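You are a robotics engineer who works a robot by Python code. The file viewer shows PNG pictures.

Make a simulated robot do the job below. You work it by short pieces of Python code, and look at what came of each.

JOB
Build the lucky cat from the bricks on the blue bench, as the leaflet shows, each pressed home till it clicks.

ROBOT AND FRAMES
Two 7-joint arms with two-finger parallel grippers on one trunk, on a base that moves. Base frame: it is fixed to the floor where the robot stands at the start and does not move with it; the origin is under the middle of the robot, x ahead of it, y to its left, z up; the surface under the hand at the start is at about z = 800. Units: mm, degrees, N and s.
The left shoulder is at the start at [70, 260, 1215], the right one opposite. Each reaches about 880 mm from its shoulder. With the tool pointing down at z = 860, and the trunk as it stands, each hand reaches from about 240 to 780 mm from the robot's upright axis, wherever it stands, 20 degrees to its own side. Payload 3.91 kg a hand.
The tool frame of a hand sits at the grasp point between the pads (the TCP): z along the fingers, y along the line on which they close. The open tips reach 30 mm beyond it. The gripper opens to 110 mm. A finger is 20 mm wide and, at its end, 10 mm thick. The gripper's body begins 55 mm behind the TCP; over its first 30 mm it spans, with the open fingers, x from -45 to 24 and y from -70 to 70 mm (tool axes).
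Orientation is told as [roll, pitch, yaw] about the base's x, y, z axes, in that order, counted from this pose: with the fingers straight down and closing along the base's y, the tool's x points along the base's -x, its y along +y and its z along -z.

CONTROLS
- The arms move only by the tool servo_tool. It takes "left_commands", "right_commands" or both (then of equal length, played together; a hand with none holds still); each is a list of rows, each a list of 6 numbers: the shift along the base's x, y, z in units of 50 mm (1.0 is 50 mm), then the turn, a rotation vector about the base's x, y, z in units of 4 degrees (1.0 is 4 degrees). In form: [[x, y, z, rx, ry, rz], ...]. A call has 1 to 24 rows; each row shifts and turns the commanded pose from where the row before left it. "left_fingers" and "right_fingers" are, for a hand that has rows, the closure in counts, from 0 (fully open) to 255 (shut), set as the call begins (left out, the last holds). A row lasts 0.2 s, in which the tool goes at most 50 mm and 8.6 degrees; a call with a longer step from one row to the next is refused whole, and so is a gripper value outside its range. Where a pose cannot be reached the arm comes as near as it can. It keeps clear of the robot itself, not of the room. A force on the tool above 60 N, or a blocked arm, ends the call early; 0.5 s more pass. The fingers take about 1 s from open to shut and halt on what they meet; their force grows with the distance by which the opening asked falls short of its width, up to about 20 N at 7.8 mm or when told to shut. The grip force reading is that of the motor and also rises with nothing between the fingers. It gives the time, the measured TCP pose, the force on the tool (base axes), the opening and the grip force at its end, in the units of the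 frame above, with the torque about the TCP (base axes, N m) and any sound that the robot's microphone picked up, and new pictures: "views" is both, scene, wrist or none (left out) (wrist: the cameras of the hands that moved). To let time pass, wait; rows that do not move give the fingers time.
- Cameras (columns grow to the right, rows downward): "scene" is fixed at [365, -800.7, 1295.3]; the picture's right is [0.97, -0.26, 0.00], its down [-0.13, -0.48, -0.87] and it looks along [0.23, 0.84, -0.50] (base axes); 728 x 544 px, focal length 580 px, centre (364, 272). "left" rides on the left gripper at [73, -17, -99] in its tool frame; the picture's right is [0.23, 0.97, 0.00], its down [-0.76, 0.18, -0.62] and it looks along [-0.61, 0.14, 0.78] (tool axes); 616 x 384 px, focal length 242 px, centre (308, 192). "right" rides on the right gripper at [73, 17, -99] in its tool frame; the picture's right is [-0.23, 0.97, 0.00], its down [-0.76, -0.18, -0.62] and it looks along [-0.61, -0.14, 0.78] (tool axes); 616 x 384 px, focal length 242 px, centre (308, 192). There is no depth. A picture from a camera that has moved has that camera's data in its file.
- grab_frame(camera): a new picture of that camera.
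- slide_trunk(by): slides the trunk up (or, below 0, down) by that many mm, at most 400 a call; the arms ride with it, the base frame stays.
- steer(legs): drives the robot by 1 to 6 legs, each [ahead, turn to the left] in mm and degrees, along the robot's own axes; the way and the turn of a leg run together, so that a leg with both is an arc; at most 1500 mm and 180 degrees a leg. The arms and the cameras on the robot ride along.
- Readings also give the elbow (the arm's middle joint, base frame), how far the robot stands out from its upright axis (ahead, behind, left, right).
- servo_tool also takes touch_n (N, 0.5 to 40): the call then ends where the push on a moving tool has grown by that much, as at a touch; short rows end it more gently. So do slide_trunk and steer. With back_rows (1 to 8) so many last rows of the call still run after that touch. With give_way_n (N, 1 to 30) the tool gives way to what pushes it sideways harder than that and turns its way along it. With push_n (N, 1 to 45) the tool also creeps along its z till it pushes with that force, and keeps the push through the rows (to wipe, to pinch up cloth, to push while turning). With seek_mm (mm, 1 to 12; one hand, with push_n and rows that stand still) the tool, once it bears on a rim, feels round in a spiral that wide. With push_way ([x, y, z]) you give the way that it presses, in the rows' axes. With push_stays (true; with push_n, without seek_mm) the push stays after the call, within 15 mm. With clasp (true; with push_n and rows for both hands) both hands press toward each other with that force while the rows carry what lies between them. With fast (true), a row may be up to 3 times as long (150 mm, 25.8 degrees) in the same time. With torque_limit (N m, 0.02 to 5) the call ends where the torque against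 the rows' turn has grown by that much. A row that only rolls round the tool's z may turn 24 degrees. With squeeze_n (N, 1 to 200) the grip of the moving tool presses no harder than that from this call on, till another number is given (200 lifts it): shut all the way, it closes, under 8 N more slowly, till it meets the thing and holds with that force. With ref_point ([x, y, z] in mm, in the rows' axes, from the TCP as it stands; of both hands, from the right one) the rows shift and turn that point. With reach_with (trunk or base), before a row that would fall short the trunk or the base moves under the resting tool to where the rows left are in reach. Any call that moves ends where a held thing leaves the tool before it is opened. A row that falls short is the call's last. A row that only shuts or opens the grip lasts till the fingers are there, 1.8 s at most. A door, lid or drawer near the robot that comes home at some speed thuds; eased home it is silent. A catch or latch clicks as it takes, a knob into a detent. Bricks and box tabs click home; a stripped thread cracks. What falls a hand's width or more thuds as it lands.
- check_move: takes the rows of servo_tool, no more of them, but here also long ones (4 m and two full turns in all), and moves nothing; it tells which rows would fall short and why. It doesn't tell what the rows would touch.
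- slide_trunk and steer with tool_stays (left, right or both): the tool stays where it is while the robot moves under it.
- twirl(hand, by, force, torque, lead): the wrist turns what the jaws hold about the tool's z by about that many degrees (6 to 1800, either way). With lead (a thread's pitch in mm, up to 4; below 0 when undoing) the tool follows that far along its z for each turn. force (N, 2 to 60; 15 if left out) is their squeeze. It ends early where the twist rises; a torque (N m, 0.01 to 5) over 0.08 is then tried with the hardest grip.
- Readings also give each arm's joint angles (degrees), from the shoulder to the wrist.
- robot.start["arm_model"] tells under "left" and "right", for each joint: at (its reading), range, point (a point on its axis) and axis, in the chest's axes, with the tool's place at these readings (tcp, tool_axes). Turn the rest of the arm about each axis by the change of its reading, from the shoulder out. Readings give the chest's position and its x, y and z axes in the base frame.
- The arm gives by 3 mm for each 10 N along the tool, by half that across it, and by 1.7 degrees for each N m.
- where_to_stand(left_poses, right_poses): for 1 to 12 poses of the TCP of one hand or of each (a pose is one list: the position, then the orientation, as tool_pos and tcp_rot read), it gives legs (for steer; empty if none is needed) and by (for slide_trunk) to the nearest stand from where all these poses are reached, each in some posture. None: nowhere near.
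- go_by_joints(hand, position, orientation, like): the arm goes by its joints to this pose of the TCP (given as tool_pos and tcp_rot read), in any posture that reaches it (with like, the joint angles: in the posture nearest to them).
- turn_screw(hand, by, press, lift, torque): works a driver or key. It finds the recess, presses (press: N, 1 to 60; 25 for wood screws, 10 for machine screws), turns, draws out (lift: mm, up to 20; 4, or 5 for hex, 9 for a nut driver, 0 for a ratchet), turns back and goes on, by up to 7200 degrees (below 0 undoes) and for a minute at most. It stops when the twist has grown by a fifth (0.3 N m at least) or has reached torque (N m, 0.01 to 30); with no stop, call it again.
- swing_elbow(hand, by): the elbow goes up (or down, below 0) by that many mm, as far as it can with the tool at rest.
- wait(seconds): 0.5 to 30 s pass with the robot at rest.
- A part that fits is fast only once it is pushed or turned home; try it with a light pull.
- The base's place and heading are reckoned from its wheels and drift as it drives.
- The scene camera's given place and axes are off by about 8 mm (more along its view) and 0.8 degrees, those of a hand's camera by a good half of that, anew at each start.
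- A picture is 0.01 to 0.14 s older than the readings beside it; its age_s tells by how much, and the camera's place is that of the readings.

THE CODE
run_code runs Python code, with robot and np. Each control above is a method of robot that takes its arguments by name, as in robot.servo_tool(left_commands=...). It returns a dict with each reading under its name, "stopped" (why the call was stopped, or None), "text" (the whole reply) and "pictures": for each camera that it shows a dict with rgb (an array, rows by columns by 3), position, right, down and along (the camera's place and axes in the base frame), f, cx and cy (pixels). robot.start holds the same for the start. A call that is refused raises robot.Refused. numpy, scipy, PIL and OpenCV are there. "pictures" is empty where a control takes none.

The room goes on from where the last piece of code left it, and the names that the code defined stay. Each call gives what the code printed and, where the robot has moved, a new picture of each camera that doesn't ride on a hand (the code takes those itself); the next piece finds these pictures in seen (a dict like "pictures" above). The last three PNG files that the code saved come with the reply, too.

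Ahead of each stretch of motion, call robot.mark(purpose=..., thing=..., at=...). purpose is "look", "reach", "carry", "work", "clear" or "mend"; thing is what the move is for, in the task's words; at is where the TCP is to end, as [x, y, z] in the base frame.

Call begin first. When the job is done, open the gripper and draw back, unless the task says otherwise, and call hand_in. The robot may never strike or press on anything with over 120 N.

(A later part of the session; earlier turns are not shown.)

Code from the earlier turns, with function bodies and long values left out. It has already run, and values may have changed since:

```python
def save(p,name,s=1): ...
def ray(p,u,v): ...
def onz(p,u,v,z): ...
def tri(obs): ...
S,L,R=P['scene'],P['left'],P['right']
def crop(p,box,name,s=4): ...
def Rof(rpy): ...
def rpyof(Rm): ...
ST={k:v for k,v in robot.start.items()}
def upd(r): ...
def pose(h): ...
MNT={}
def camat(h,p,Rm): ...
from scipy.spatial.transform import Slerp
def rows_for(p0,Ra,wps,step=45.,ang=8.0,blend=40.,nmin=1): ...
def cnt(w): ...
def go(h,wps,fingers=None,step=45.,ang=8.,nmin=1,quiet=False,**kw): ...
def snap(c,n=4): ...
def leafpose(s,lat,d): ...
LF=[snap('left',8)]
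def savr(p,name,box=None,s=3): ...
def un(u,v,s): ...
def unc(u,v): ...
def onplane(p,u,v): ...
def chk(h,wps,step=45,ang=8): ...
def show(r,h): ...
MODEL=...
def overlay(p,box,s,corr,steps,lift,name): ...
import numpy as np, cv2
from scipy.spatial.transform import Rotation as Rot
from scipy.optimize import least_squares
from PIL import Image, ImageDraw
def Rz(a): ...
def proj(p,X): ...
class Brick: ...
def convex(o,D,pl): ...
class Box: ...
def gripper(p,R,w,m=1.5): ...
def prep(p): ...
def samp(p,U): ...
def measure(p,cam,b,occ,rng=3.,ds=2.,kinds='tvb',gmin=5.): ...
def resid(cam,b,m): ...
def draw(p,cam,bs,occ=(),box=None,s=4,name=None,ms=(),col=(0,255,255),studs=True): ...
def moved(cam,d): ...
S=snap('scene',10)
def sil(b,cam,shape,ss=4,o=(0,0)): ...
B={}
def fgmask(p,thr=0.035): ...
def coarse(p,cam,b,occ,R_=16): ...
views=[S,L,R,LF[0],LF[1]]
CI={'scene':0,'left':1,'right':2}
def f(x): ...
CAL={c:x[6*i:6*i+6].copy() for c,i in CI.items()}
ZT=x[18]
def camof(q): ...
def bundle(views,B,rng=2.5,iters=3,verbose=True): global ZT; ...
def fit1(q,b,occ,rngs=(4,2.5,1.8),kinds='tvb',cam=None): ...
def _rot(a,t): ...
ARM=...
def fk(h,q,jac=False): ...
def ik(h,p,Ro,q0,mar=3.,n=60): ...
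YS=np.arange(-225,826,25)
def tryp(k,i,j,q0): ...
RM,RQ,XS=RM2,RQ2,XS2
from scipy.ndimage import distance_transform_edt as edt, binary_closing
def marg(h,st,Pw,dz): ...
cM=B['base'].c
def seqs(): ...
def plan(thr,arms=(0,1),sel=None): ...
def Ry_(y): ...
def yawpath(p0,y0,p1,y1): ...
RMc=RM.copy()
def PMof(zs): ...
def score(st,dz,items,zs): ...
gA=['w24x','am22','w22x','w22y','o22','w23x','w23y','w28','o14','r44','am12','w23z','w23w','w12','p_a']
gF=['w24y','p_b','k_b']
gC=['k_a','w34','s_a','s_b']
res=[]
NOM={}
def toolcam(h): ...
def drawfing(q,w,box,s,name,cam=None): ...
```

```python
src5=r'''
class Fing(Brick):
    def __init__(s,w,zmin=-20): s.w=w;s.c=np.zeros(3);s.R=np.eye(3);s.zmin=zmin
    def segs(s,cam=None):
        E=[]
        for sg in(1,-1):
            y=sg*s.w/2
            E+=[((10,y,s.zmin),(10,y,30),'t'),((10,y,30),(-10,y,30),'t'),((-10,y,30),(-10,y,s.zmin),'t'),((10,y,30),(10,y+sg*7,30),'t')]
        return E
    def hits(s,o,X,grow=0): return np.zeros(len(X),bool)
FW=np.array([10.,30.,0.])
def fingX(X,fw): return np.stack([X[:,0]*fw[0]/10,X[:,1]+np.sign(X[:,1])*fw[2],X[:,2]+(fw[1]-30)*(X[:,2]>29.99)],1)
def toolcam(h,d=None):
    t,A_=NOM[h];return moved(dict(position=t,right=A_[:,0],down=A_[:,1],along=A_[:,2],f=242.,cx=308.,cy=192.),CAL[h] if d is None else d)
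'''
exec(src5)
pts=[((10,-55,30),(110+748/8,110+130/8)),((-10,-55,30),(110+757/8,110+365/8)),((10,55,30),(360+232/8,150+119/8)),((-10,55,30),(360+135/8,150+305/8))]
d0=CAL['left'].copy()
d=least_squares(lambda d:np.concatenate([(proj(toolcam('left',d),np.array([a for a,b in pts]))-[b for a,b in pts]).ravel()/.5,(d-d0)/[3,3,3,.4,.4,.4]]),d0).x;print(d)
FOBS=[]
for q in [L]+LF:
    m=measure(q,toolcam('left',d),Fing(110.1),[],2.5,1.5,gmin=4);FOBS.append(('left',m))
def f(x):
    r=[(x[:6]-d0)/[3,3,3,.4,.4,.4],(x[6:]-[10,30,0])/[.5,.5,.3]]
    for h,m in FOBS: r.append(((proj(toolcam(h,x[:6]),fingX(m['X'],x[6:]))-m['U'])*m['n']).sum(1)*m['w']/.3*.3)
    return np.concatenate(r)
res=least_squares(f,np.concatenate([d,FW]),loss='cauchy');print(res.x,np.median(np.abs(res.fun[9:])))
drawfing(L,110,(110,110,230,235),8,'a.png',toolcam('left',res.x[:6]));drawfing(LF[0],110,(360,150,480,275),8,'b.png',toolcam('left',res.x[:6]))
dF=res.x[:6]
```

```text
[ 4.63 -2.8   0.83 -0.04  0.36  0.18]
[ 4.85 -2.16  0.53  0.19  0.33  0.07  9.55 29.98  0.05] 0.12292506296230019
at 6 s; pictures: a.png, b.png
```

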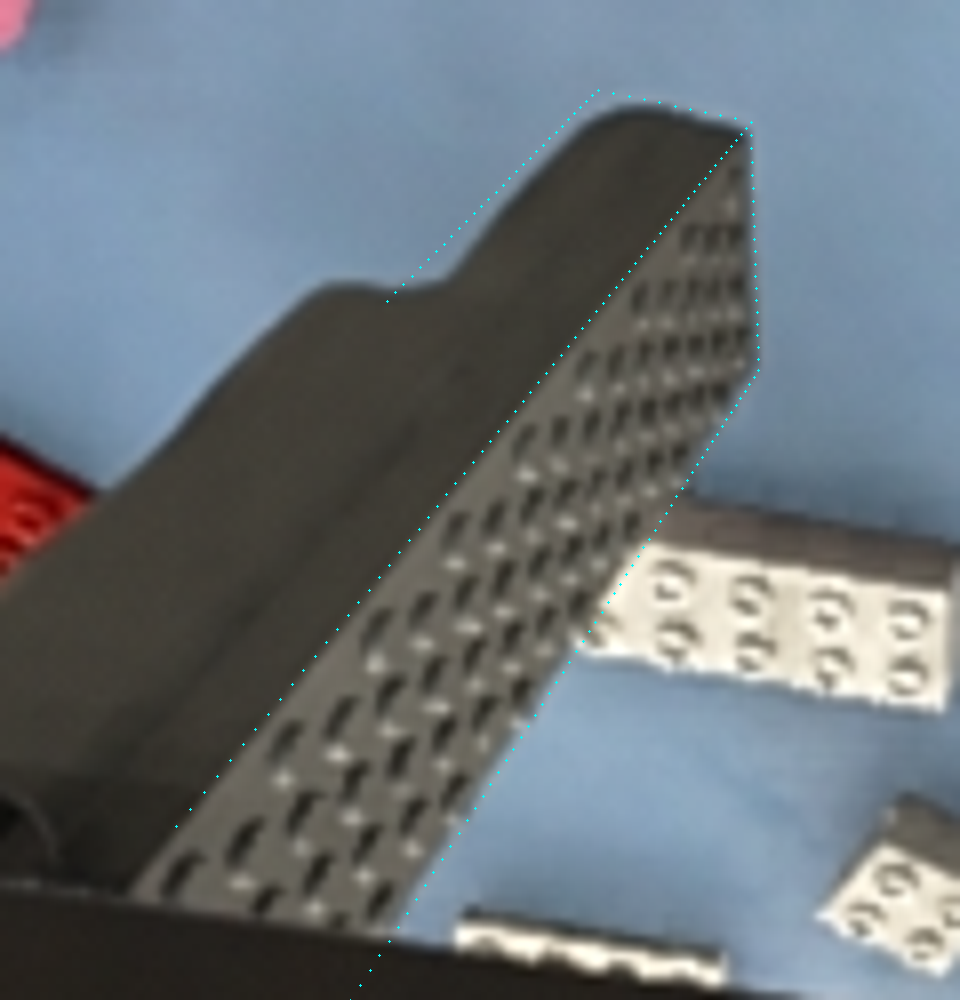

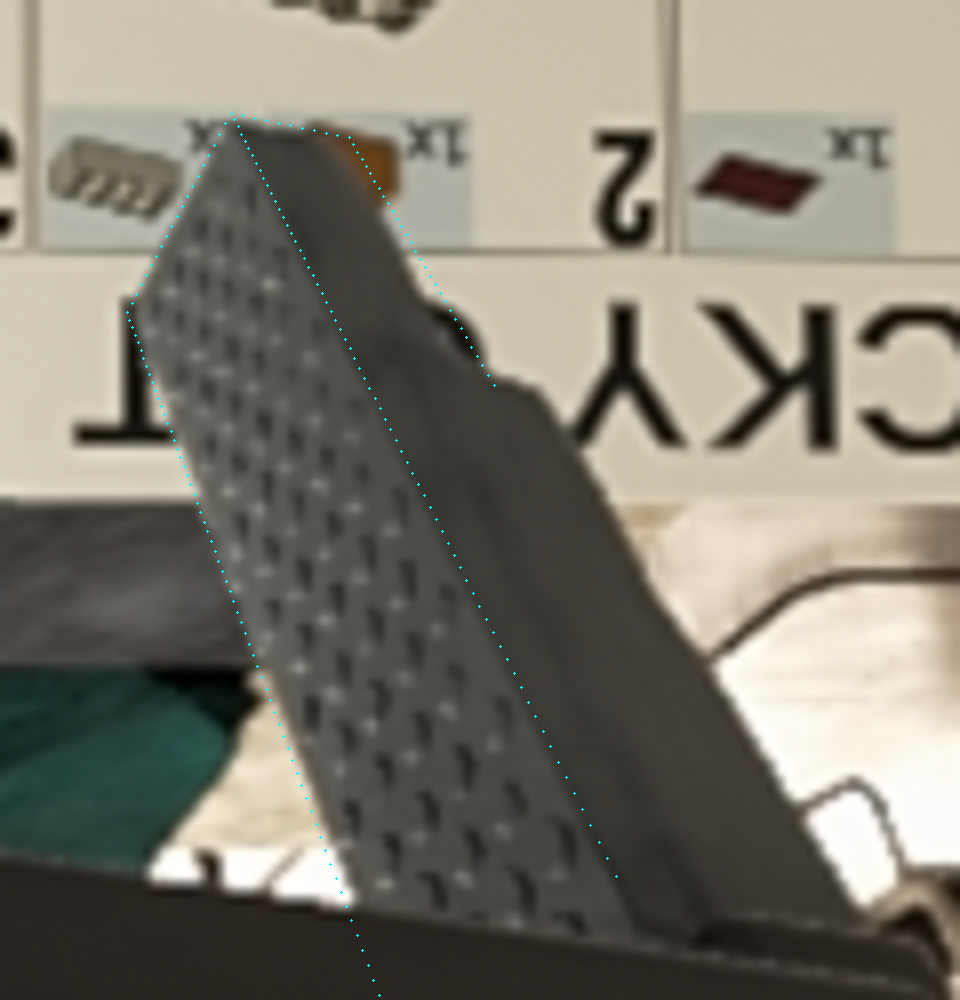

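```python
CAL['left']=dF.copy()
src6=r'''
def fixcam(q):
    if q['cam']=='scene' or 'raw' in q: return q
    q['raw']=q['position'].copy();p,Rm=q['tool'];t,A_=NOM[q['cam']]
    Bq=np.stack([q['right'],q['down'],q['along']],1);Rc=Rot.from_matrix(Bq@A_.T).as_matrix()
    pt=0.5*(p+q['position']-Rc@t);q['tool']=(pt,Rc);q['position']=pt+Rc@t
    Bq=Rc@A_;q['right'],q['down'],q['along']=Bq.T
    return q
def xf(cam,o):
    """odometry frame -> world; o=(dx,dy,dyaw) about PIV"""
    Rm=Rz(o[2]);c=dict(cam);c['position']=Rm@(cam['position']-PIV)+PIV+[o[0],o[1],0]
    for k in('right','down','along'): c[k]=Rm@cam[k]
    return c
def camof(q):
    c=moved(q,CAL[q['cam']])
    if 'd' in q: c=moved(c,q['d'])
    return xf(c,ODO[q['stand']]) if q.get('stand',0) else c
def bundle(views,B,rng=2.5,iters=3,verbose=True):
    global ZT,FW
    names=list(B);nb=len(names);nv=len(views);ns=len(ODO)
    for it in range(iters):
        obs=[]
        for vi,q in enumerate(views):
            cam=camof(q)
            for k,n in enumerate(names):
                if n in q.get('skip',()): continue
                u=proj(cam,B[n].c)
                if not(-80<u[0]<800 and -80<u[1]<600): continue
                near=[o for o in B.values() if o is not B[n] and o.name not in q.get('skip',()) and np.linalg.norm(o.c-B[n].c)<130]
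                m=measure(q,cam,B[n],list(q['occ'])+near,rng if it==0 else 1.8,3.)
                if m and len(m['X'])>8: obs.append((vi,k,m))
        x0=np.concatenate([CAL['scene'],CAL['left'],CAL['right'],[ZT]]+[[*B[n].c[:2],B[n].yaw] for n in names]+[q.get('d',np.zeros(6)) for q in views]+list(ODO)+[FW])
        i1=19+3*nb;i2=i1+6*nv;i3=i2+3*ns
        def f(x):
            r=[x[:6]/[6,6,10,.6,.6,.6],x[6:12]/[4,4,4,.5,.5,.5],x[12:18]/[4,4,4,.5,.5,.5],[(x[18]-ZPRI[0])/ZPRI[1]],(x[19:i1]-x0[19:i1])/20]
            D=x[i1:i2].reshape(-1,6);r.append((D/[.6,.6,.6,.08,.08,.08]).ravel());O=x[i2:i3].reshape(-1,3);r.append((O/[15,15,2]).ravel());r.append((x[i3:]-[10,30,0])/[.5,.4,.3])
            cams=[moved(moved(q,x[6*CI[q['cam']]:][:6]),D[i]) for i,q in enumerate(views)]
            cams=[xf(c,O[q['stand']]) if q.get('stand',0) else c for c,q in zip(cams,views)]
            for vi,k,m in obs:
                Wd=m['X']@Rz(x[21+3*k]).T+[x[19+3*k],x[20+3*k],x[18]]
                e_=((proj(cams[vi],Wd)-m['U'])*m['n']).sum(1)/.3
                r.append(np.sign(e_)*np.sqrt(np.log1p(e_*e_))*m['w']*.4)
            for h,m in FOBS:
                e_=((proj(toolcam(h,x[6*CI[h]:][:6]),fingX(m['X'],x[i3:]))-m['U'])*m['n']).sum(1)/.3
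                r.append(np.sign(e_)*np.sqrt(np.log1p(e_*e_))*m['w']*.4/np.sqrt(max(1,len(FOBS)/3)))
            return np.concatenate(r)
        x=least_squares(f,x0,max_nfev=8).x
        for c,i in CI.items(): CAL[c]=x[6*i:6*i+6].copy()
        ZT=x[18];FW=x[i3:].copy()
        for k in range(1,ns): ODO[k]=x[i2+3*k:][:3].copy()
        for k,n in enumerate(names): B[n].c=np.array([x[19+3*k],x[20+3*k],ZT]);B[n].R=Rz(x[21+3*k])
        for i,q in enumerate(views): q['d']=x[i1+6*i:][:6].copy()
    if verbose: print(CAL,round(ZT,2),FW,ODO[1:],[round(float(np.median(np.abs(np.concatenate([resid(camof(q),B[names[k]],m) for vi,k,m in obs if vi==i]+[[0]])))),2) for i,q in enumerate(views)]);print(np.array([q['d'] for q in views]))
'''
exec(src6);ODO=[np.zeros(3)];PIV=np.array([500.,-200,0]);ZPRI=[800,10]
for q in [L,R]+LF: fixcam(q)
NOM={h:(NOM[h][0],Rot.from_matrix(NOM[h][1]).as_matrix()) for h in NOM}
bundle(views,B,3,4)
for n in('base','w24x','am22','o14'): print(n,B[n].c,B[n].yaw)
stA=np.array([153.,-129,-40])
def tochest(st,Pw): return (np.array(Pw,float)-[st[0],st[1],0])@Rz(st[2])
b=B['w24x'];pl=tochest(stA,b.c+[0,0,150]);yl=b.yaw-180+40;print(pl,yl)
wl=[(np.array([480,420,1000.-200+60]),Ry_(-8)),(np.array([200,470,pl[2]-200+20]),Ry_(-6)),(pl-[0,0,200],Ry_(yl))]
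chk('left',wl)
chk('right',[(np.array([340,-330,820.]),Ry_(0))])
```

```text
{'scene': array([ 9.98, -1.77, -1.07,  0.09,  0.12,  0.6 ]), 'left': array([ 5.05, -1.99,  0.38,  0.24,  0.26,  0.11]), 'right': array([ 2.87,  0.3 , -1.25, -0.4 , -0.03,  0.47])} 797.88 [ 9.53 29.97  0.11] [] [0.23, 0.22, 0.31, 0.15, 0.17]
[[ 0.1  -0.02 -0.    0.    0.    0.01]
 [ 0.15  0.19 -0.11 -0.03  0.   -0.01]
 [ 0.06  0.01 -0.03 -0.01 -0.    0.01]
 [-0.06 -0.25 -0.08  0.05 -0.03  0.05]
 [-0.13 -0.04  0.06  0.01  0.02 -0.02]]
base [ 511.95 -223.69  797.88] 117.8470854873382
w24x [417.02 215.89 797.88] 134.3737662176449
am22 [541.34 -71.59 797.88] 3.554689881220377
o14 [399.43 307.99 797.88] 99.14014474747708
[-19.44 433.91 947.88] -5.6262337823550865
every row is in reach
every row is in reach
at 6 s; pictures: scene
```

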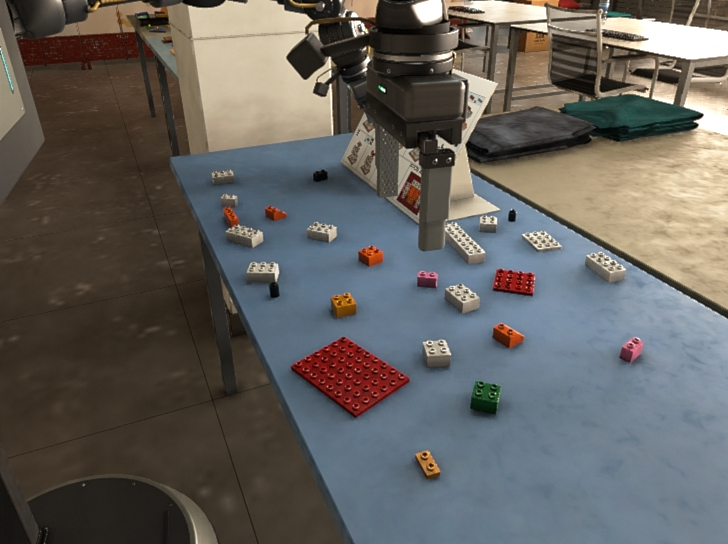

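```python
robot.mark(purpose='reach',thing='white 2x4 brick',at=[417.,216,834])
r=upd(robot.slide_trunk(by=200));show(r,'left');print(r['chest position'])
wl=[(np.array([450,450,1060.]),Ry_(-8)),(np.array([200,470,980]),Ry_(-6)),(pl,Ry_(yl))]
wr=[(np.array([340,-330,1020.]),Ry_(0))]
rl=rows_for(*pose('left'),wl);rr=rows_for(*pose('right'),wr,nmin=len(rl));print(len(rl),len(rr))
t=robot.check_move(left_commands=rl,right_commands=rr)['text'];print(t)
if t.startswith('every row'):
    r=upd(robot.servo_tool(left_commands=rl,right_commands=rr,left_fingers=cnt(50)));show(r,'left');show(r,'right');print(r['stands out'],r['left_elbow'],r['right_elbow'],r['chest position'])
```

```text
t 8.7 stop None left pos [729.3, 403.4, 1158.2] rot [5.5, -21.5, -6.1] F [0.2, 0.2, 0.6] M [0.0, 0.02, -0.03] w 110.1 gf 0.0 J [97.9, 32.6, -114.0, 56.9, -58.4, 3.5, 112.9]
[1.1, 0.7, 1413.7]
18 18
every row is in reach
 t 13.1 stop None left pos [-18.8, 436.5, 950.2] rot [-0.2, -0.2, -5.9] F [0.6, -0.6, 0.9] M [0.0, -0.03, 0.01] w 50.7 gf 0.0 J [5.9, 83.8, -127.2, 133.0, 43.2, -40.9, 56.7]
 t 13.1 stop None right pos [338.2, -329.5, 1021.1] rot [0.0, -0.1, 0.0] F [0.2, -0.1, -0.3] M [0.01, -0.01, -0.02] w 109.9 gf 0.0 J [89.8, 51.3, -125.3, 131.8, -62.1, -22.8, 164.8]
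[428.0, 284.0, 707.0, 617.0] [57.0, 633.8, 1348.1] [326.8, -540.1, 1394.7] [0.8, -0.0, 1414.0]
at 13 s; pictures: scene
```

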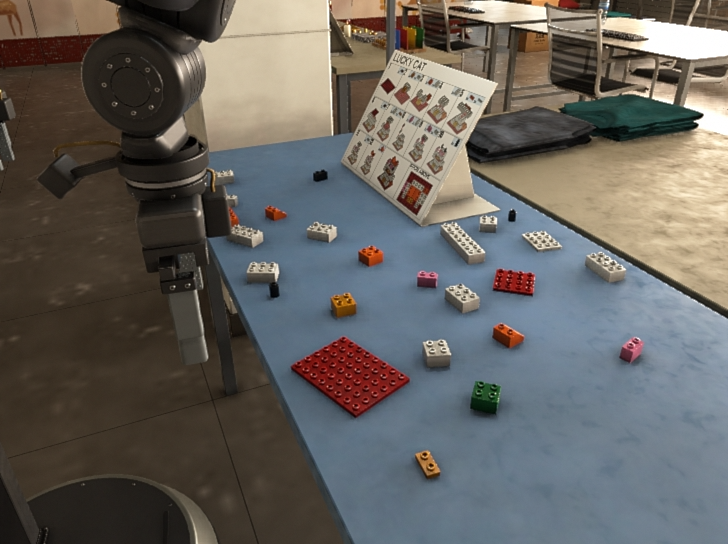

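```python
r=upd(robot.steer(legs=[[0,-40],[200,0]]));show(r,'left');print(r['robot x, y, heading'],r['chest position'],r['chest axes'],r['right_tool_pos'],r['right_elbow'])
def gripper(p,R,w,m=1.5):
    B_=[Box(p,R,(-45,-72,-130),(24,72,-55+m))]
    for sg in(1,-1):
        for (t,z0,z1) in((10,-5,30),(17,-60,4)):
            ys=sorted([sg*(w/2-m),sg*(w/2+t+m)]);B_.append(Box(p,R,(-10-m,ys[0],z0),(10+m,ys[1],z1+m)))
    return B_
STAND=1;ODO.append(np.zeros(3))
def look(h='left',n=4):
    q=snap(h,n);q['cam']=h;q['stand']=STAND;fixcam(q);q['w']=ST[h+'_gripper_width'];q['J']=ST[h+'_joint angles'];return q
def toworld(p,Rm,stand=None):
    o=ODO[STAND if stand is None else stand];return Rz(o[2])@(p-PIV)+PIV+[o[0],o[1],0],Rz(o[2])@Rm
def toodo(p,Rm):
    o=ODO[STAND];return Rz(-o[2])@(np.array(p,float)-PIV-[o[0],o[1],0])+PIV,Rz(-o[2])@Rm
q=look();q['occ']=gripper(*q['tool'],q['w'])
draw(q,camof(q),list(B.values()),q['occ'],box=(0,0,616,280),s=2.5,name='a.png')
```

```text
t 17.2 stop None left pos [414.4, 220.9, 950.4] rot [-0.2, -0.3, -45.9] F [0.5, -0.1, -0.6] M [-0.05, 0.01, -0.01] w 50.7 gf 0.1 J [5.9, 83.9, -127.3, 133.1, 43.2, -41.0, 56.7]
[146.9, -130.1, -40.3] [148.0, -126.3, 1413.9] [[0.7658, -0.643, 0.0013], [0.643, 0.7658, 0.0], [-0.001, 0.0008, 1.0]] [195.4, -595.9, 1021.4] [56.2, -748.1, 1394.5]
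at 17 s; pictures: scene, a.png
```

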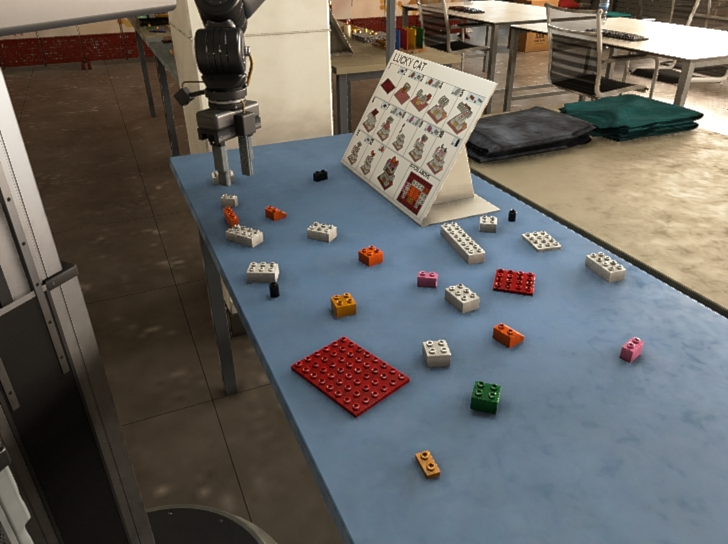

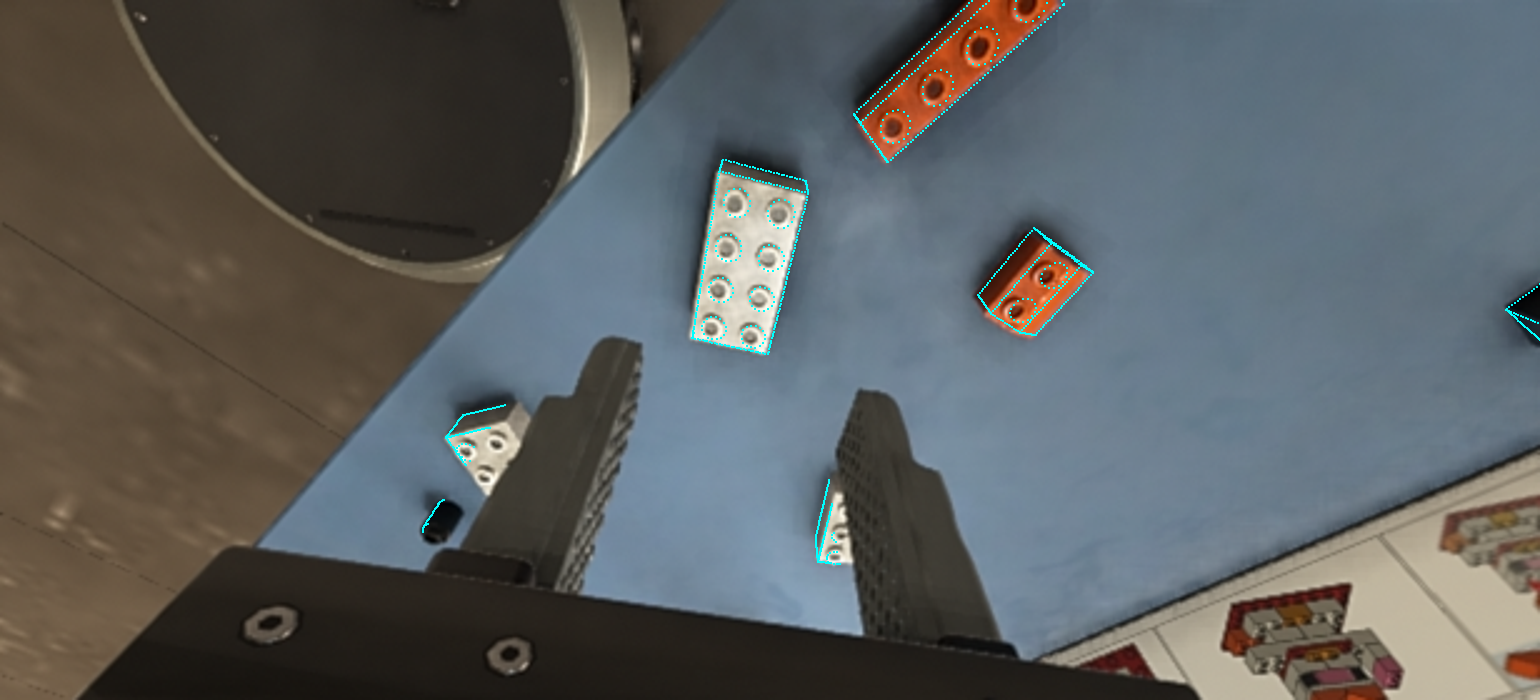

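```python
S2=snap('scene',8);S2['cam']='scene';S2['occ']=gripper(*q['tool'],q['w'],8)
def addfing(q,occ=()):
    m=measure(q,toolcam(q['cam']),Fing(q['w']),list(occ),2.,1.5,gmin=4);FOBS.append((q['cam'],m))
addfing(q);FOBS[:]=[FOBS[0],FOBS[1],FOBS[-1]]
for v in [S,S2,L,R,q]+LF: v['skip']={'s_a','s_b'}
views=[S2,L,R,LF[0],LF[1],q]
bundle(views,B,2.5,3)
b=B['w24x'];print(b.c,b.yaw)
LOG=[]
def W2O(pw,yaw): return toodo(pw,Ry_(yaw))
tp=b.c+[0,0,36.5];w_=W2O(tp,b.yaw-180)
robot.mark(purpose='reach',thing='white 2x4 brick',at=[float(x) for x in w_[0]])
go('left',[(w_[0]+[0,0,25],w_[1]),w_],step=32);print(w_[0],rpyof(w_[1]))
q=look();q['occ']=gripper(*q['tool'],q['w']);print(q['tool'][0],rpyof(q['tool'][1]))
draw(q,camof(q),list(B.values()),q['occ'],box=(150,40,450,260),s=5,name='a.png')
```

```text
{'scene': array([ 9.97, -1.83, -0.85,  0.12,  0.09,  0.64]), 'left': array([ 5.01, -1.77, -0.9 ,  0.26,  0.28,  0.1 ]), 'right': array([ 2.94,  0.61, -1.56, -0.35, -0.02,  0.45])} 798.59 [ 9.61 30.01  0.6 ] [array([1.65, 1.17, 0.16])] [0.23, 0.21, 0.3, 0.14, 0.17, 0.12]
[[ 0.1  -0.02 -0.    0.    0.    0.01]
 [ 0.14  0.03 -0.05 -0.01  0.02 -0.01]
 [ 0.07  0.01 -0.04 -0.01 -0.    0.01]
 [-0.06 -0.27 -0.07  0.05 -0.02  0.05]
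 [-0.11 -0.    0.13  0.    0.02 -0.01]
 [ 0.    0.09 -0.11 -0.02 -0.01 -0.01]]
[416.79 216.1  798.59] 134.21622516698088
 t 18.5 stop None left pos [418.1, 212.3, 836.5] rot [0.0, 0.3, -46.0] F [0.1, 0.4, 0.6] M [0.0, 0.01, -0.01] w 50.7 gf 0.1 J [6.7, 70.5, -119.6, 113.4, 27.8, -40.5, 75.4]
[416.27 215.16 835.09] [  0.     0.   -45.94]
[418.78 212.9  836.3 ] [ -0.16   0.36 -45.95]
at 18 s; pictures: scene, a.png
```

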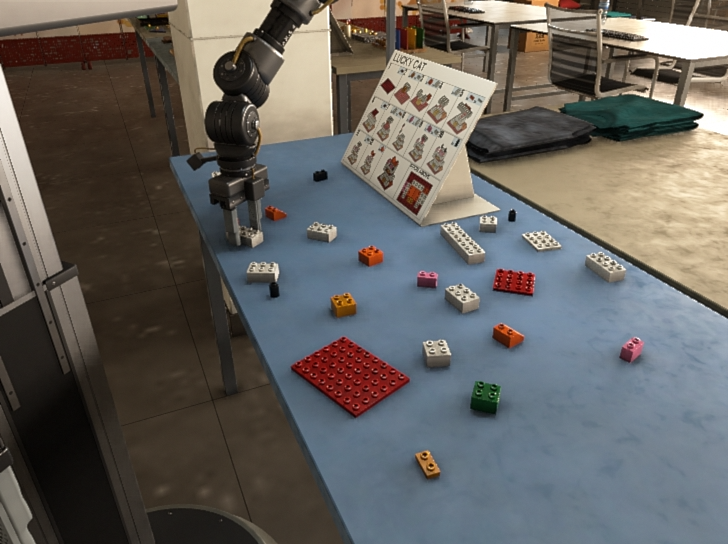

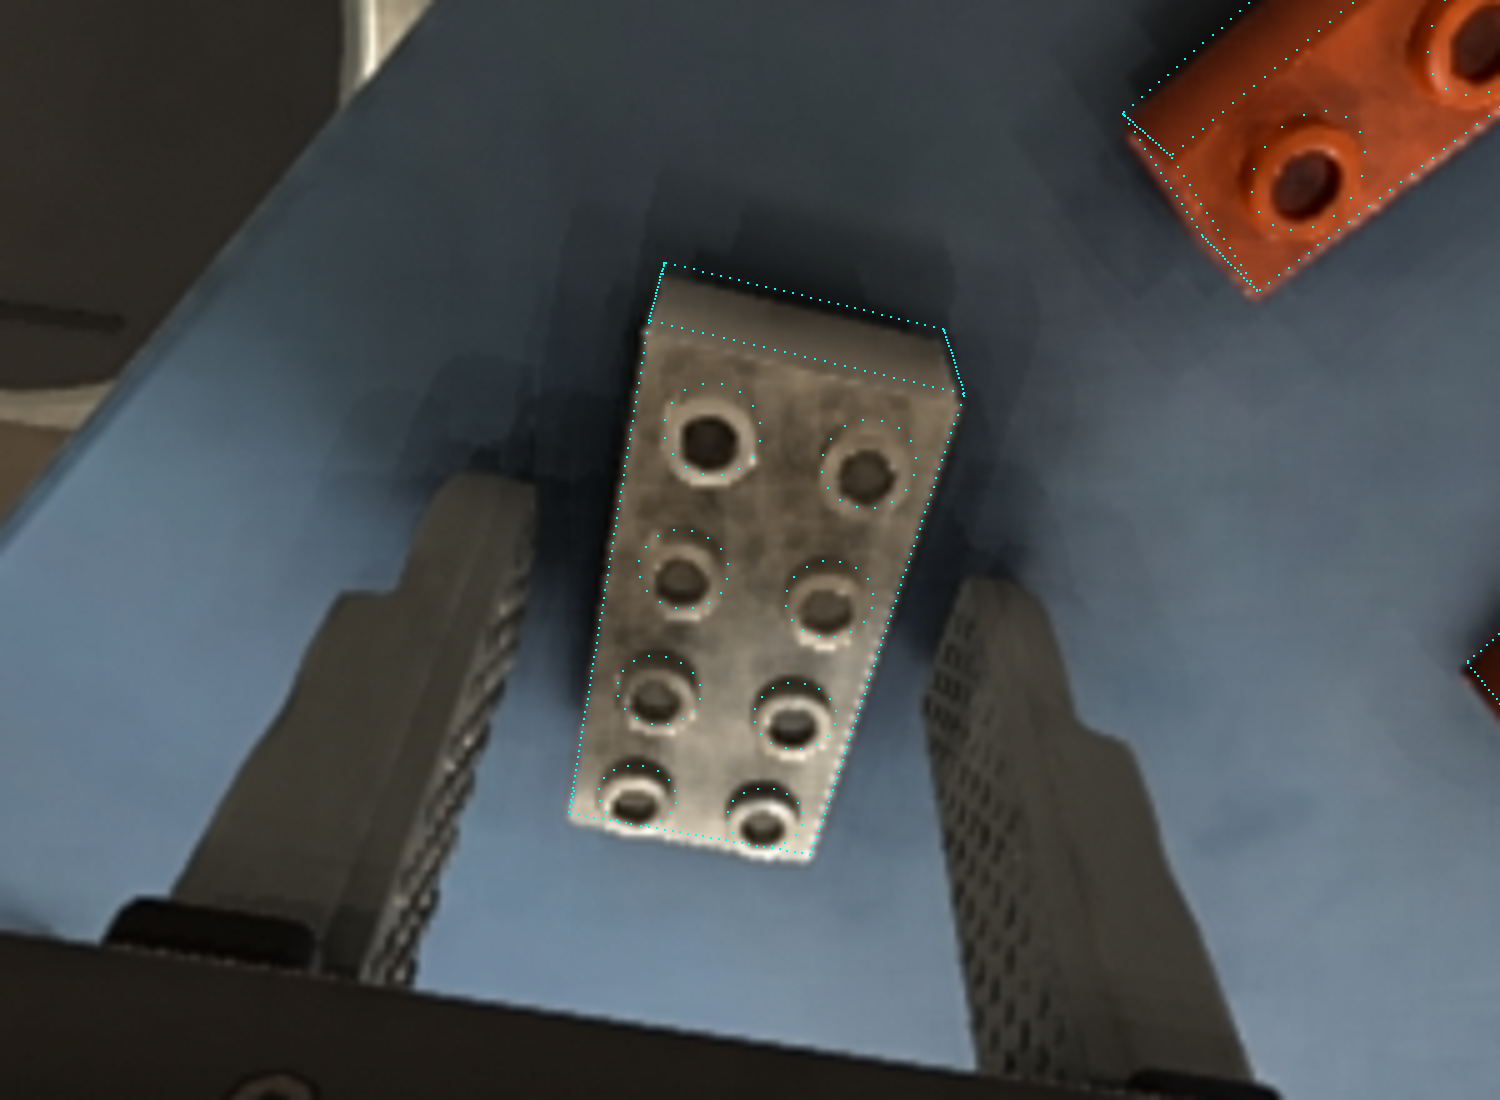

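```python
addfing(q,[]) 
q['skip']={'s_a','s_b'};views.append(q);QG=q
bundle(views,B,3.5,3)
b=B['w24x'];print(b.c,b.yaw)
draw(q,camof(q),list(B.values()),q['occ'],box=(250,85,360,220),s=9,name='a.png')
r=upd(robot.wait(seconds=0.5));show(r,'left');q2=look();print(q2['raw']-q['raw'])
print(fk('left',ST['left_joint angles'])[0]@np.array(ST['chest axes'])+ST['chest position'])
```

```text
{'scene': array([10.24, -2.16, -0.85,  0.11,  0.1 ,  0.63]), 'left': array([ 4.92, -1.9 , -0.63,  0.21,  0.31,  0.08]), 'right': array([ 3.17,  0.82, -1.5 , -0.37, -0.02,  0.45])} 798.65 [ 9.59 30.01  0.5 ] [array([1.33, 1.69, 0.13])] [0.23, 0.21, 0.31, 0.14, 0.17, 0.11, 0.14]
[[ 0.1  -0.02 -0.    0.    0.    0.01]
 [ 0.12  0.1  -0.14 -0.02  0.01 -0.01]
 [ 0.07  0.02 -0.03 -0.01 -0.    0.01]
 [-0.07 -0.29 -0.09  0.05 -0.02  0.05]
 [-0.09 -0.    0.15  0.    0.02 -0.01]
 [-0.12  0.46 -0.01 -0.04 -0.02 -0.01]
 [ 0.12 -0.44 -0.02  0.02  0.    0.  ]]
[417.15 216.03 798.65] 134.30190657692722
 t 19.0 stop None left pos [418.2, 212.0, 837.0] rot [0.0, 0.4, -46.0] F [-0.5, -0.4, 0.2] M [-0.01, 0.01, 0.02] w 50.7 gf 0.1 J [6.8, 70.5, -119.6, 113.5, 27.7, -40.6, 75.4]
[ 0.  -0.4  0.5]
[417.89 213.44 836.49]
at 19 s; pictures: scene, a.png
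```

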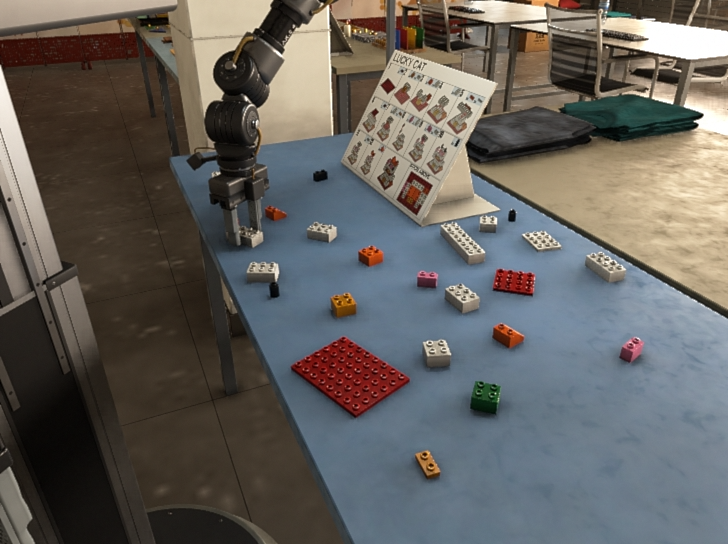

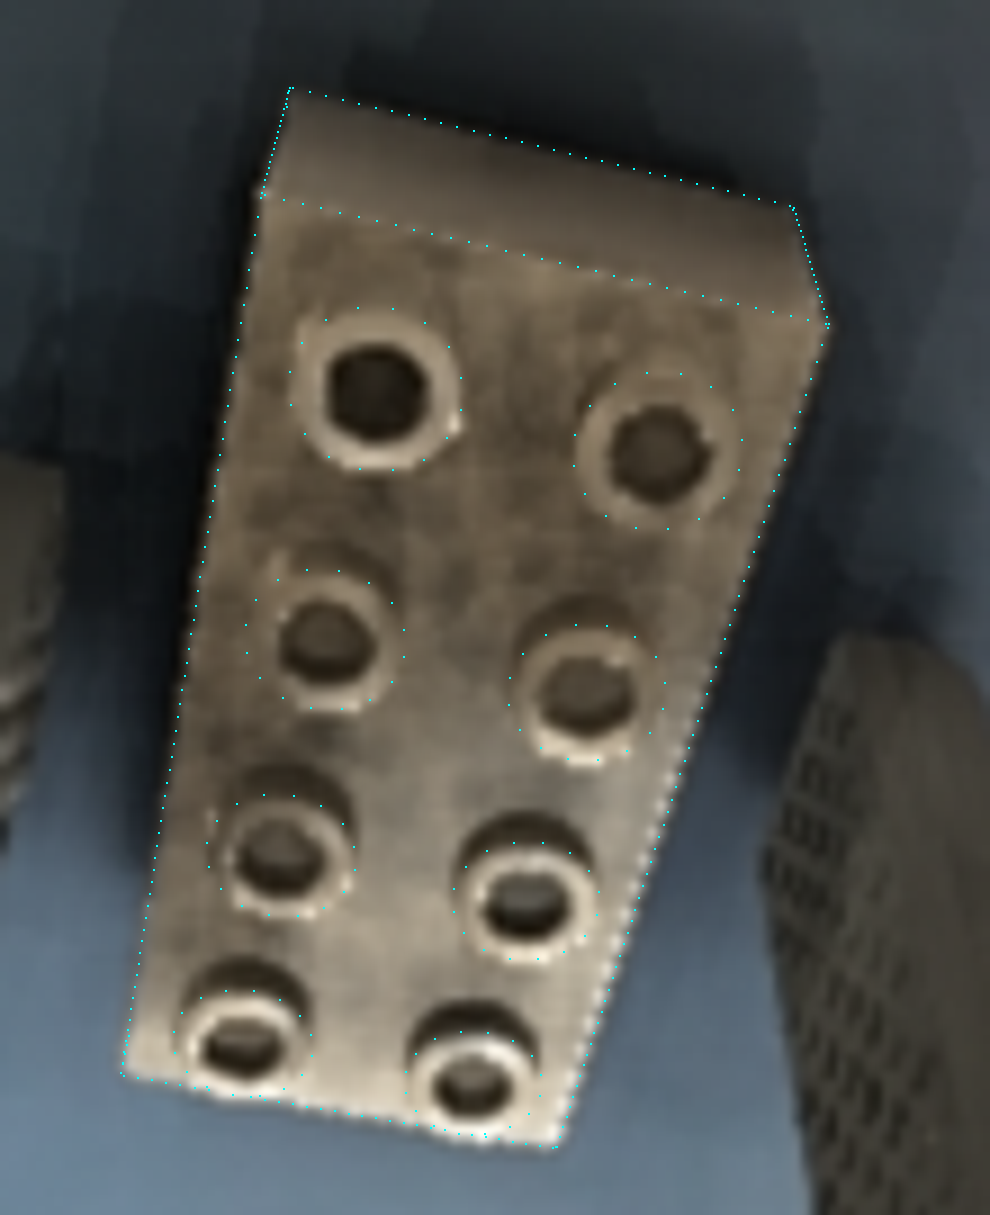

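```python
def rel(h,d,rv=(0,0,0),n=1,fingers=None,hold=0,quiet=False,**kw):
    rows=[[*(np.array(d,float)/50/n),*(np.array(rv,float)/4/n)] for i in range(n)]+[[0]*6]*hold
    a={h+'_commands':[[float(x) for x in r] for r in rows]}
    if fingers is not None: a[h+'_fingers']=fingers
    r=upd(robot.servo_tool(**a,**kw))
    if not quiet: show(r,h)
    return r
# stud size from this picture
cam=camof(QG);t=np.linspace(0,2*np.pi,24,endpoint=False)
def ringscore(rad,sh):
    s_=0
    for c in b.studs():
        f_=lambda r_: samp(QG,proj(cam,b.W(c+np.stack([r_*np.cos(t),r_*np.sin(t),0*t+sh],1))))
        s_+=(f_(rad+.3)-f_(rad-.3)).mean()
    return s_
for sh in(3.2,3.6,4.0,4.4,4.8): print(sh,[round(ringscore(r_,sh)) for r_ in(2.6,2.7,2.8,2.9,3.0,3.1,4.4,4.5,4.6,4.7,4.8)])
p0=q2['tool'][0];tgt=W2O(b.c+[0,0,36.5],0)[0];print(tgt-p0)
rel('left',tgt-p0,(0,-0.3,0));q3=look();print(q3['tool'][0]-p0,rpyof(q3['tool'][1]))
rel('left',(0,0,0),fingers=255);q4=look();print(q4['tool'][0]-q3['tool'][0])
```

```text
3.2 [277, 290, 292, 285, 271, 250, -92, -93, -90, -86, -81]
3.6 [346, 374, 388, 385, 367, 336, -141, -152, -157, -156, -149]
4.0 [385, 424, 445, 446, 427, 389, -175, -193, -203, -202, -191]
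4.4 [391, 427, 446, 447, 427, 389, -182, -198, -204, -202, -191]
4.8 [363, 384, 392, 387, 367, 334, -157, -164, -166, -163, -155]
[-2.04  1.93 -1.62]
 t 19.5 stop None left pos [414.9, 215.8, 834.8] rot [0.2, 0.1, -45.7] F [-0.2, 0.3, 0.8] M [0.0, -0.01, 0.01] w 50.7 gf 0.1 J [5.8, 70.0, -119.8, 112.7, 29.7, -40.5, 74.5]
[-3.1   3.2  -2.49] [  0.05   0.11 -45.9 ]
 t 20.2 stop None left pos [415.0, 215.9, 834.6] rot [0.1, 0.1, -45.7] F [-0.4, -0.1, 0.6] M [-0.02, 0.0, 0.01] w 30.8 gf 20.2 J [5.8, 70.0, -119.7, 112.7, 29.6, -40.4, 74.5]
[ 0.09  0.11 -0.16]
at 20 s; pictures: scene
```

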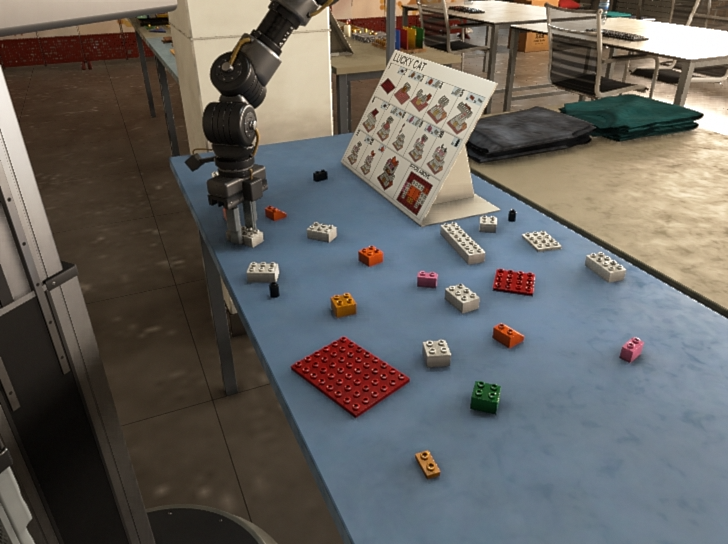

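```python
SH=4.2;SR=4.65;SI=2.85
src7=r'''
def shoulder(): return np.array(ST['chest position'])+np.array([70,260,0])@np.array(ST['chest axes'])
def timeparam(Pp,Qq,step=46.,ang=8.2,acc=(0.45,0.8),dec=(0.7,0.35,0.12)):
    """dense positions and rotations -> rows with soft start and end"""
    dp=np.linalg.norm(np.diff(Pp,axis=0),axis=1)/step;da=np.degrees((Qq[1:]*Qq[:-1].inv()).magnitude())/ang
    c=np.concatenate([[0],np.cumsum(np.maximum(dp,da)+1e-9)]);T=c[-1]
    n=max(0,int(np.ceil(T-sum(acc)-sum(dec))));wt=np.array(list(acc)+[1]*n+list(dec))
    tt=np.concatenate([[0],np.cumsum(wt)])/wt.sum()*T;tt[-1]=T;tt=np.minimum(tt,T)
    PP=np.stack([np.interp(tt,c,Pp[:,k]) for k in range(3)],1);QQ=Slerp(c,Qq)(tt)
    return [[float(x) for x in list((PP[k+1]-PP[k])/50)+list(np.degrees((QQ[k+1]*QQ[k].inv()).as_rotvec())/4)] for k in range(len(tt)-1)]
def sst(x): x=np.clip(x,0,1);return x*x*(3-2*x)
def arc(p0,R0_,p1,R1,dyaw,zs,up=22.,down=22.,rmin=225.):
    """up, round the shoulder, down; dyaw: signed turn about z"""
    s0=shoulder()[:2];a=p0[:2]-s0;b_=p1[:2]-s0;hd=np.radians(ST['robot x, y, heading'][2]+45)
    wrap=lambda v:(np.arctan2(v[1],v[0])-hd+np.pi)%(2*np.pi)-np.pi+hd
    r0,r1=np.linalg.norm(a),np.linalg.norm(b_);t0,t1=wrap(a),wrap(b_);u=np.linspace(0,1,121)
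    xy=a+(b_-a)*u[:,None];rr=np.linalg.norm(xy,axis=1);lim=np.minimum(rmin,np.minimum(r0+120*u,r1+120*(1-u)))
    if (rr<lim-8).any():
        rr=r0+(r1-r0)*u;rr=rr+np.maximum(0,lim-rr);th=t0+(t1-t0)*u;xy=rr[:,None]*np.stack([np.cos(th),np.sin(th)],1)
    L_=np.concatenate([[0],np.cumsum(np.linalg.norm(np.diff(xy,axis=0),axis=1))]);Lt=L_[-1]
    za=min(p0[2]+up,max(zs,p0[2]));zb=min(p1[2]+down,max(zs,p1[2]));zs=max(zs,za,zb)
    def ell(x): x=np.clip(x,0,1);return np.sqrt(1-(1-x)**2)
    ka=min(max(zs-za,1)*1.2,Lt/2);kb=min(max(zs-zb,1)*1.2,Lt/2)
    v=np.concatenate([ka*(1-np.cos(np.linspace(0,np.pi/2,20))),np.linspace(ka,Lt-kb,60)[1:-1],Lt-kb*(1-np.cos(np.linspace(np.pi/2,0,20)))])
    z=np.where(v<=Lt/2,za+(zs-za)*ell(v/max(ka,1e-6)),zb+(zs-zb)*ell((Lt-v)/max(kb,1e-6)))
    Pm=np.stack([np.interp(v,L_,xy[:,0])+s0[0],np.interp(v,L_,xy[:,1])+s0[1],z],1)
    sl=np.concatenate([[0],np.cumsum(np.linalg.norm(np.diff(Pm,axis=0),axis=1))]);fr=np.concatenate([[0],sl/sl[-1],[1]])
    Pp=np.vstack([p0,Pm,p1]);E=Rot.from_matrix((Rz(dyaw)@R0_).T@R1).as_rotvec()
    Qq=Rot.from_matrix(np.array([Rz(dyaw*f)@R0_@Rot.from_rotvec(E*f).as_matrix() for f in fr]))
    return Pp,Qq
def applyrows(p,Rm,rows):
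    for r in rows: p=p+np.array(r[:3])*50;Rm=Rot.from_rotvec(np.radians(np.array(r[3:])*4)).as_matrix()@Rm
    return p,Rm
def simj(rows):
    p,Rm=CMD;q=np.array(ST['left_joint angles'],float);A_=np.array(ST['chest axes']);c=np.array(ST['chest position']);Q=[];E=[]
    rg=ARM['left']['rg'][6].copy();ARM['left']['rg'][6]=[-900,900]
    for r in rows:
        p,Rm=applyrows(p,Rm,[r]);q,en,_=ik('left',A_@(p-c),A_@Rm,q,mar=1,n=15);Q.append(q);E.append(en)
    ARM['left']['rg'][6]=rg
    return np.array(Q),max(E)
def meas():
    return pose('left')
def run(rows,fingers=None,quiet=False,**kw):
    global CMD
    a={'left_commands':rows}
    if fingers is not None: a['left_fingers']=fingers
    r=upd(robot.servo_tool(**a,**kw));CMD=applyrows(*CMD,rows);p,Rm=pose('left')
    err=p-CMD[0];er=np.degrees(Rot.from_matrix(Rm@CMD[1].T).as_rotvec());LOG.append((rows[-1],err,er,ST['left_joint angles']))
    if not quiet: show(r,'left');print('   meas-cmd',err,er)
    return r
def yawof(Rm): return rpyof(Rm)[2]
def planarc(p1,R1,zs,turns=None,**kw):
    d=(yawof(R1)-yawof(CMD[1])+180)%360-180;best=None
    for dy in([d,d-360*np.sign(d)] if turns is None else [turns]):
        Pp,Qq=arc(*CMD,np.array(p1,float),R1,dy,zs,**kw);rows=timeparam(Pp,Qq);Q,en=simj(rows);j7=np.abs(Q[:,6]).max()
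        if j7<163 or best is None: best=(rows,dy,Q,en,Pp,Qq)
        if j7<163: break
    rows,dy,Q,en,Pp,Qq=best;fast=False
    if len(rows)>24:
        k=(len(rows)-2.5)/21.0;rows=timeparam(Pp,Qq,46*k,8.2*k);fast=True
        while len(rows)>24: k*=1.03;rows=timeparam(Pp,Qq,46*k,8.2*k)
    t=robot.check_move(left_commands=rows)['text']
    print('plan: rows',len(rows),'fast',fast,'dyaw',round(dy),'ikerr',round(en,1),'end J',Q[-1].round(),'|',t[:300])
    return rows,fast,t.startswith('every row')
'''
exec(src7)
CMD=(np.array([414.9,215.9,834.3]),Ry_(-45.9))
MOD={m[0]:m for m in MODEL}
base=B['base'].copy();base.R=Rz(base.yaw-180);BUILT=[]   # model frame = base's
def slot(n):
    _,x0,y0,nx,ny,z0,h,st=MOD[n];return np.array([(x0+nx/2-4)*16,(y0+ny/2-3)*16,z0*6.4])
print(base.c,base.yaw)
tp=base.W(slot('w24a'))+[0,0,35.7+14];w_=W2O(tp,base.yaw+180)
rows,fast,ok=planarc(*w_,895)
print(np.array(rows).round(2))
```

```text
[ 511.91 -223.43  798.65] -62.129841115598495
plan: rows 24 fast True dyaw -196 ikerr 0.5 end J [  57.   25. -108.  102.  -63.  -35.  -39.] | every row is in reach
[[ 0.    0.    0.46  0.    0.   -0.09]
 [ 0.18  0.    0.43  0.    0.   -1.91]
 [ 0.5  -0.04  0.29  0.    0.   -2.38]
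 [ 0.57 -0.13  0.03  0.    0.   -2.38]
 [ 0.55 -0.21  0.    0.    0.   -2.38]
 [ 0.52 -0.29  0.    0.    0.   -2.38]
 [ 0.43 -0.4   0.    0.    0.   -2.38]
 [ 0.35 -0.48  0.    0.    0.   -2.38]
 [ 0.34 -0.48  0.    0.    0.   -2.38]
 [ 0.28 -0.52  0.    0.    0.   -2.38]
 [ 0.21 -0.55  0.    0.    0.   -2.38]
 [ 0.14 -0.57  0.    0.    0.   -2.38]
 [ 0.07 -0.59  0.    0.    0.   -2.38]
 [ 0.   -0.59  0.    0.    0.   -2.38]
 [-0.07 -0.59  0.    0.    0.   -2.38]
 [-0.13 -0.58  0.    0.    0.   -2.38]
 [-0.2  -0.56  0.    0.    0.   -2.38]
 [-0.26 -0.53  0.    0.    0.   -2.38]
 [-0.32 -0.5   0.    0.    0.   -2.38]
 [-0.37 -0.46  0.    0.    0.   -2.38]
 [-0.41 -0.42 -0.03  0.    0.   -2.38]
 [-0.19 -0.17 -0.3   0.    0.   -1.67]
 [-0.   -0.   -0.35  0.    0.   -0.14]
 [ 0.    0.   -0.13  0.    0.    0.  ]]
at 20 s; pictures: scene
```

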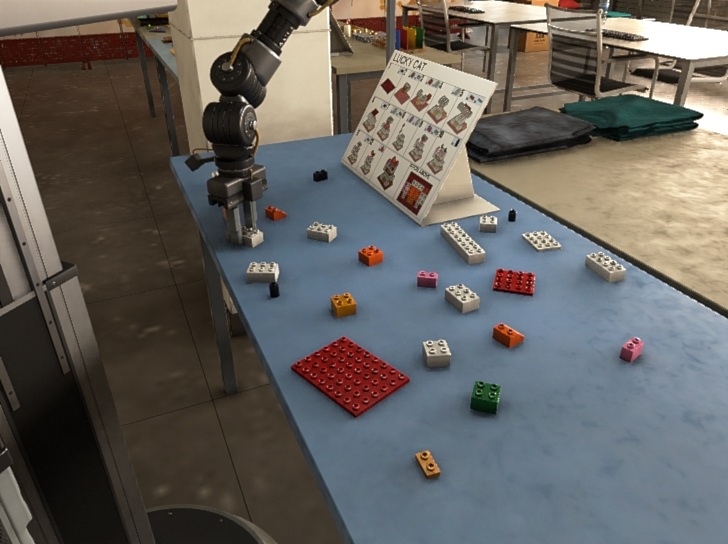

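```python
robot.mark(purpose='carry',thing='white 2x4 brick',at=[float(x) for x in w_[0]-[0,0,14]])
run(rows,fast=fast)
q=look();q['occ']=gripper(*q['tool'],q['w']);print(q['tool'][0],rpyof(q['tool'][1]))
def heldbrick(src_,toolw,toolnow):
    hb=src_.copy();hb.c=toolnow[0]+toolnow[1]@toolw[1].T@(src_.c-toolw[0]);hb.R=toolnow[1]@toolw[1].T@src_.R;return hb
hb=heldbrick(B['w24x'],toworld(*q4['tool']),toworld(*q['tool']))
draw(q,camof(q),[base,hb],q['occ'],box=(150,0,470,260),s=4.5,name='a.png')
```

```text
t 25.5 stop None left pos [524.8, -219.2, 855.3] rot [0.3, -0.1, 117.8] F [0.8, 0.7, -1.3] M [-0.01, -0.03, -0.02] w 30.8 gf 19.8 J [57.5, 24.8, -109.0, 101.8, -62.3, -34.9, -39.0]
   meas-cmd [ 0.12 -1.5   0.55] [-0.05  0.31  0.06]
[ 525.15 -218.46  855.16] [  0.33  -0.09 117.84]
at 25 s; pictures: scene, a.png
```

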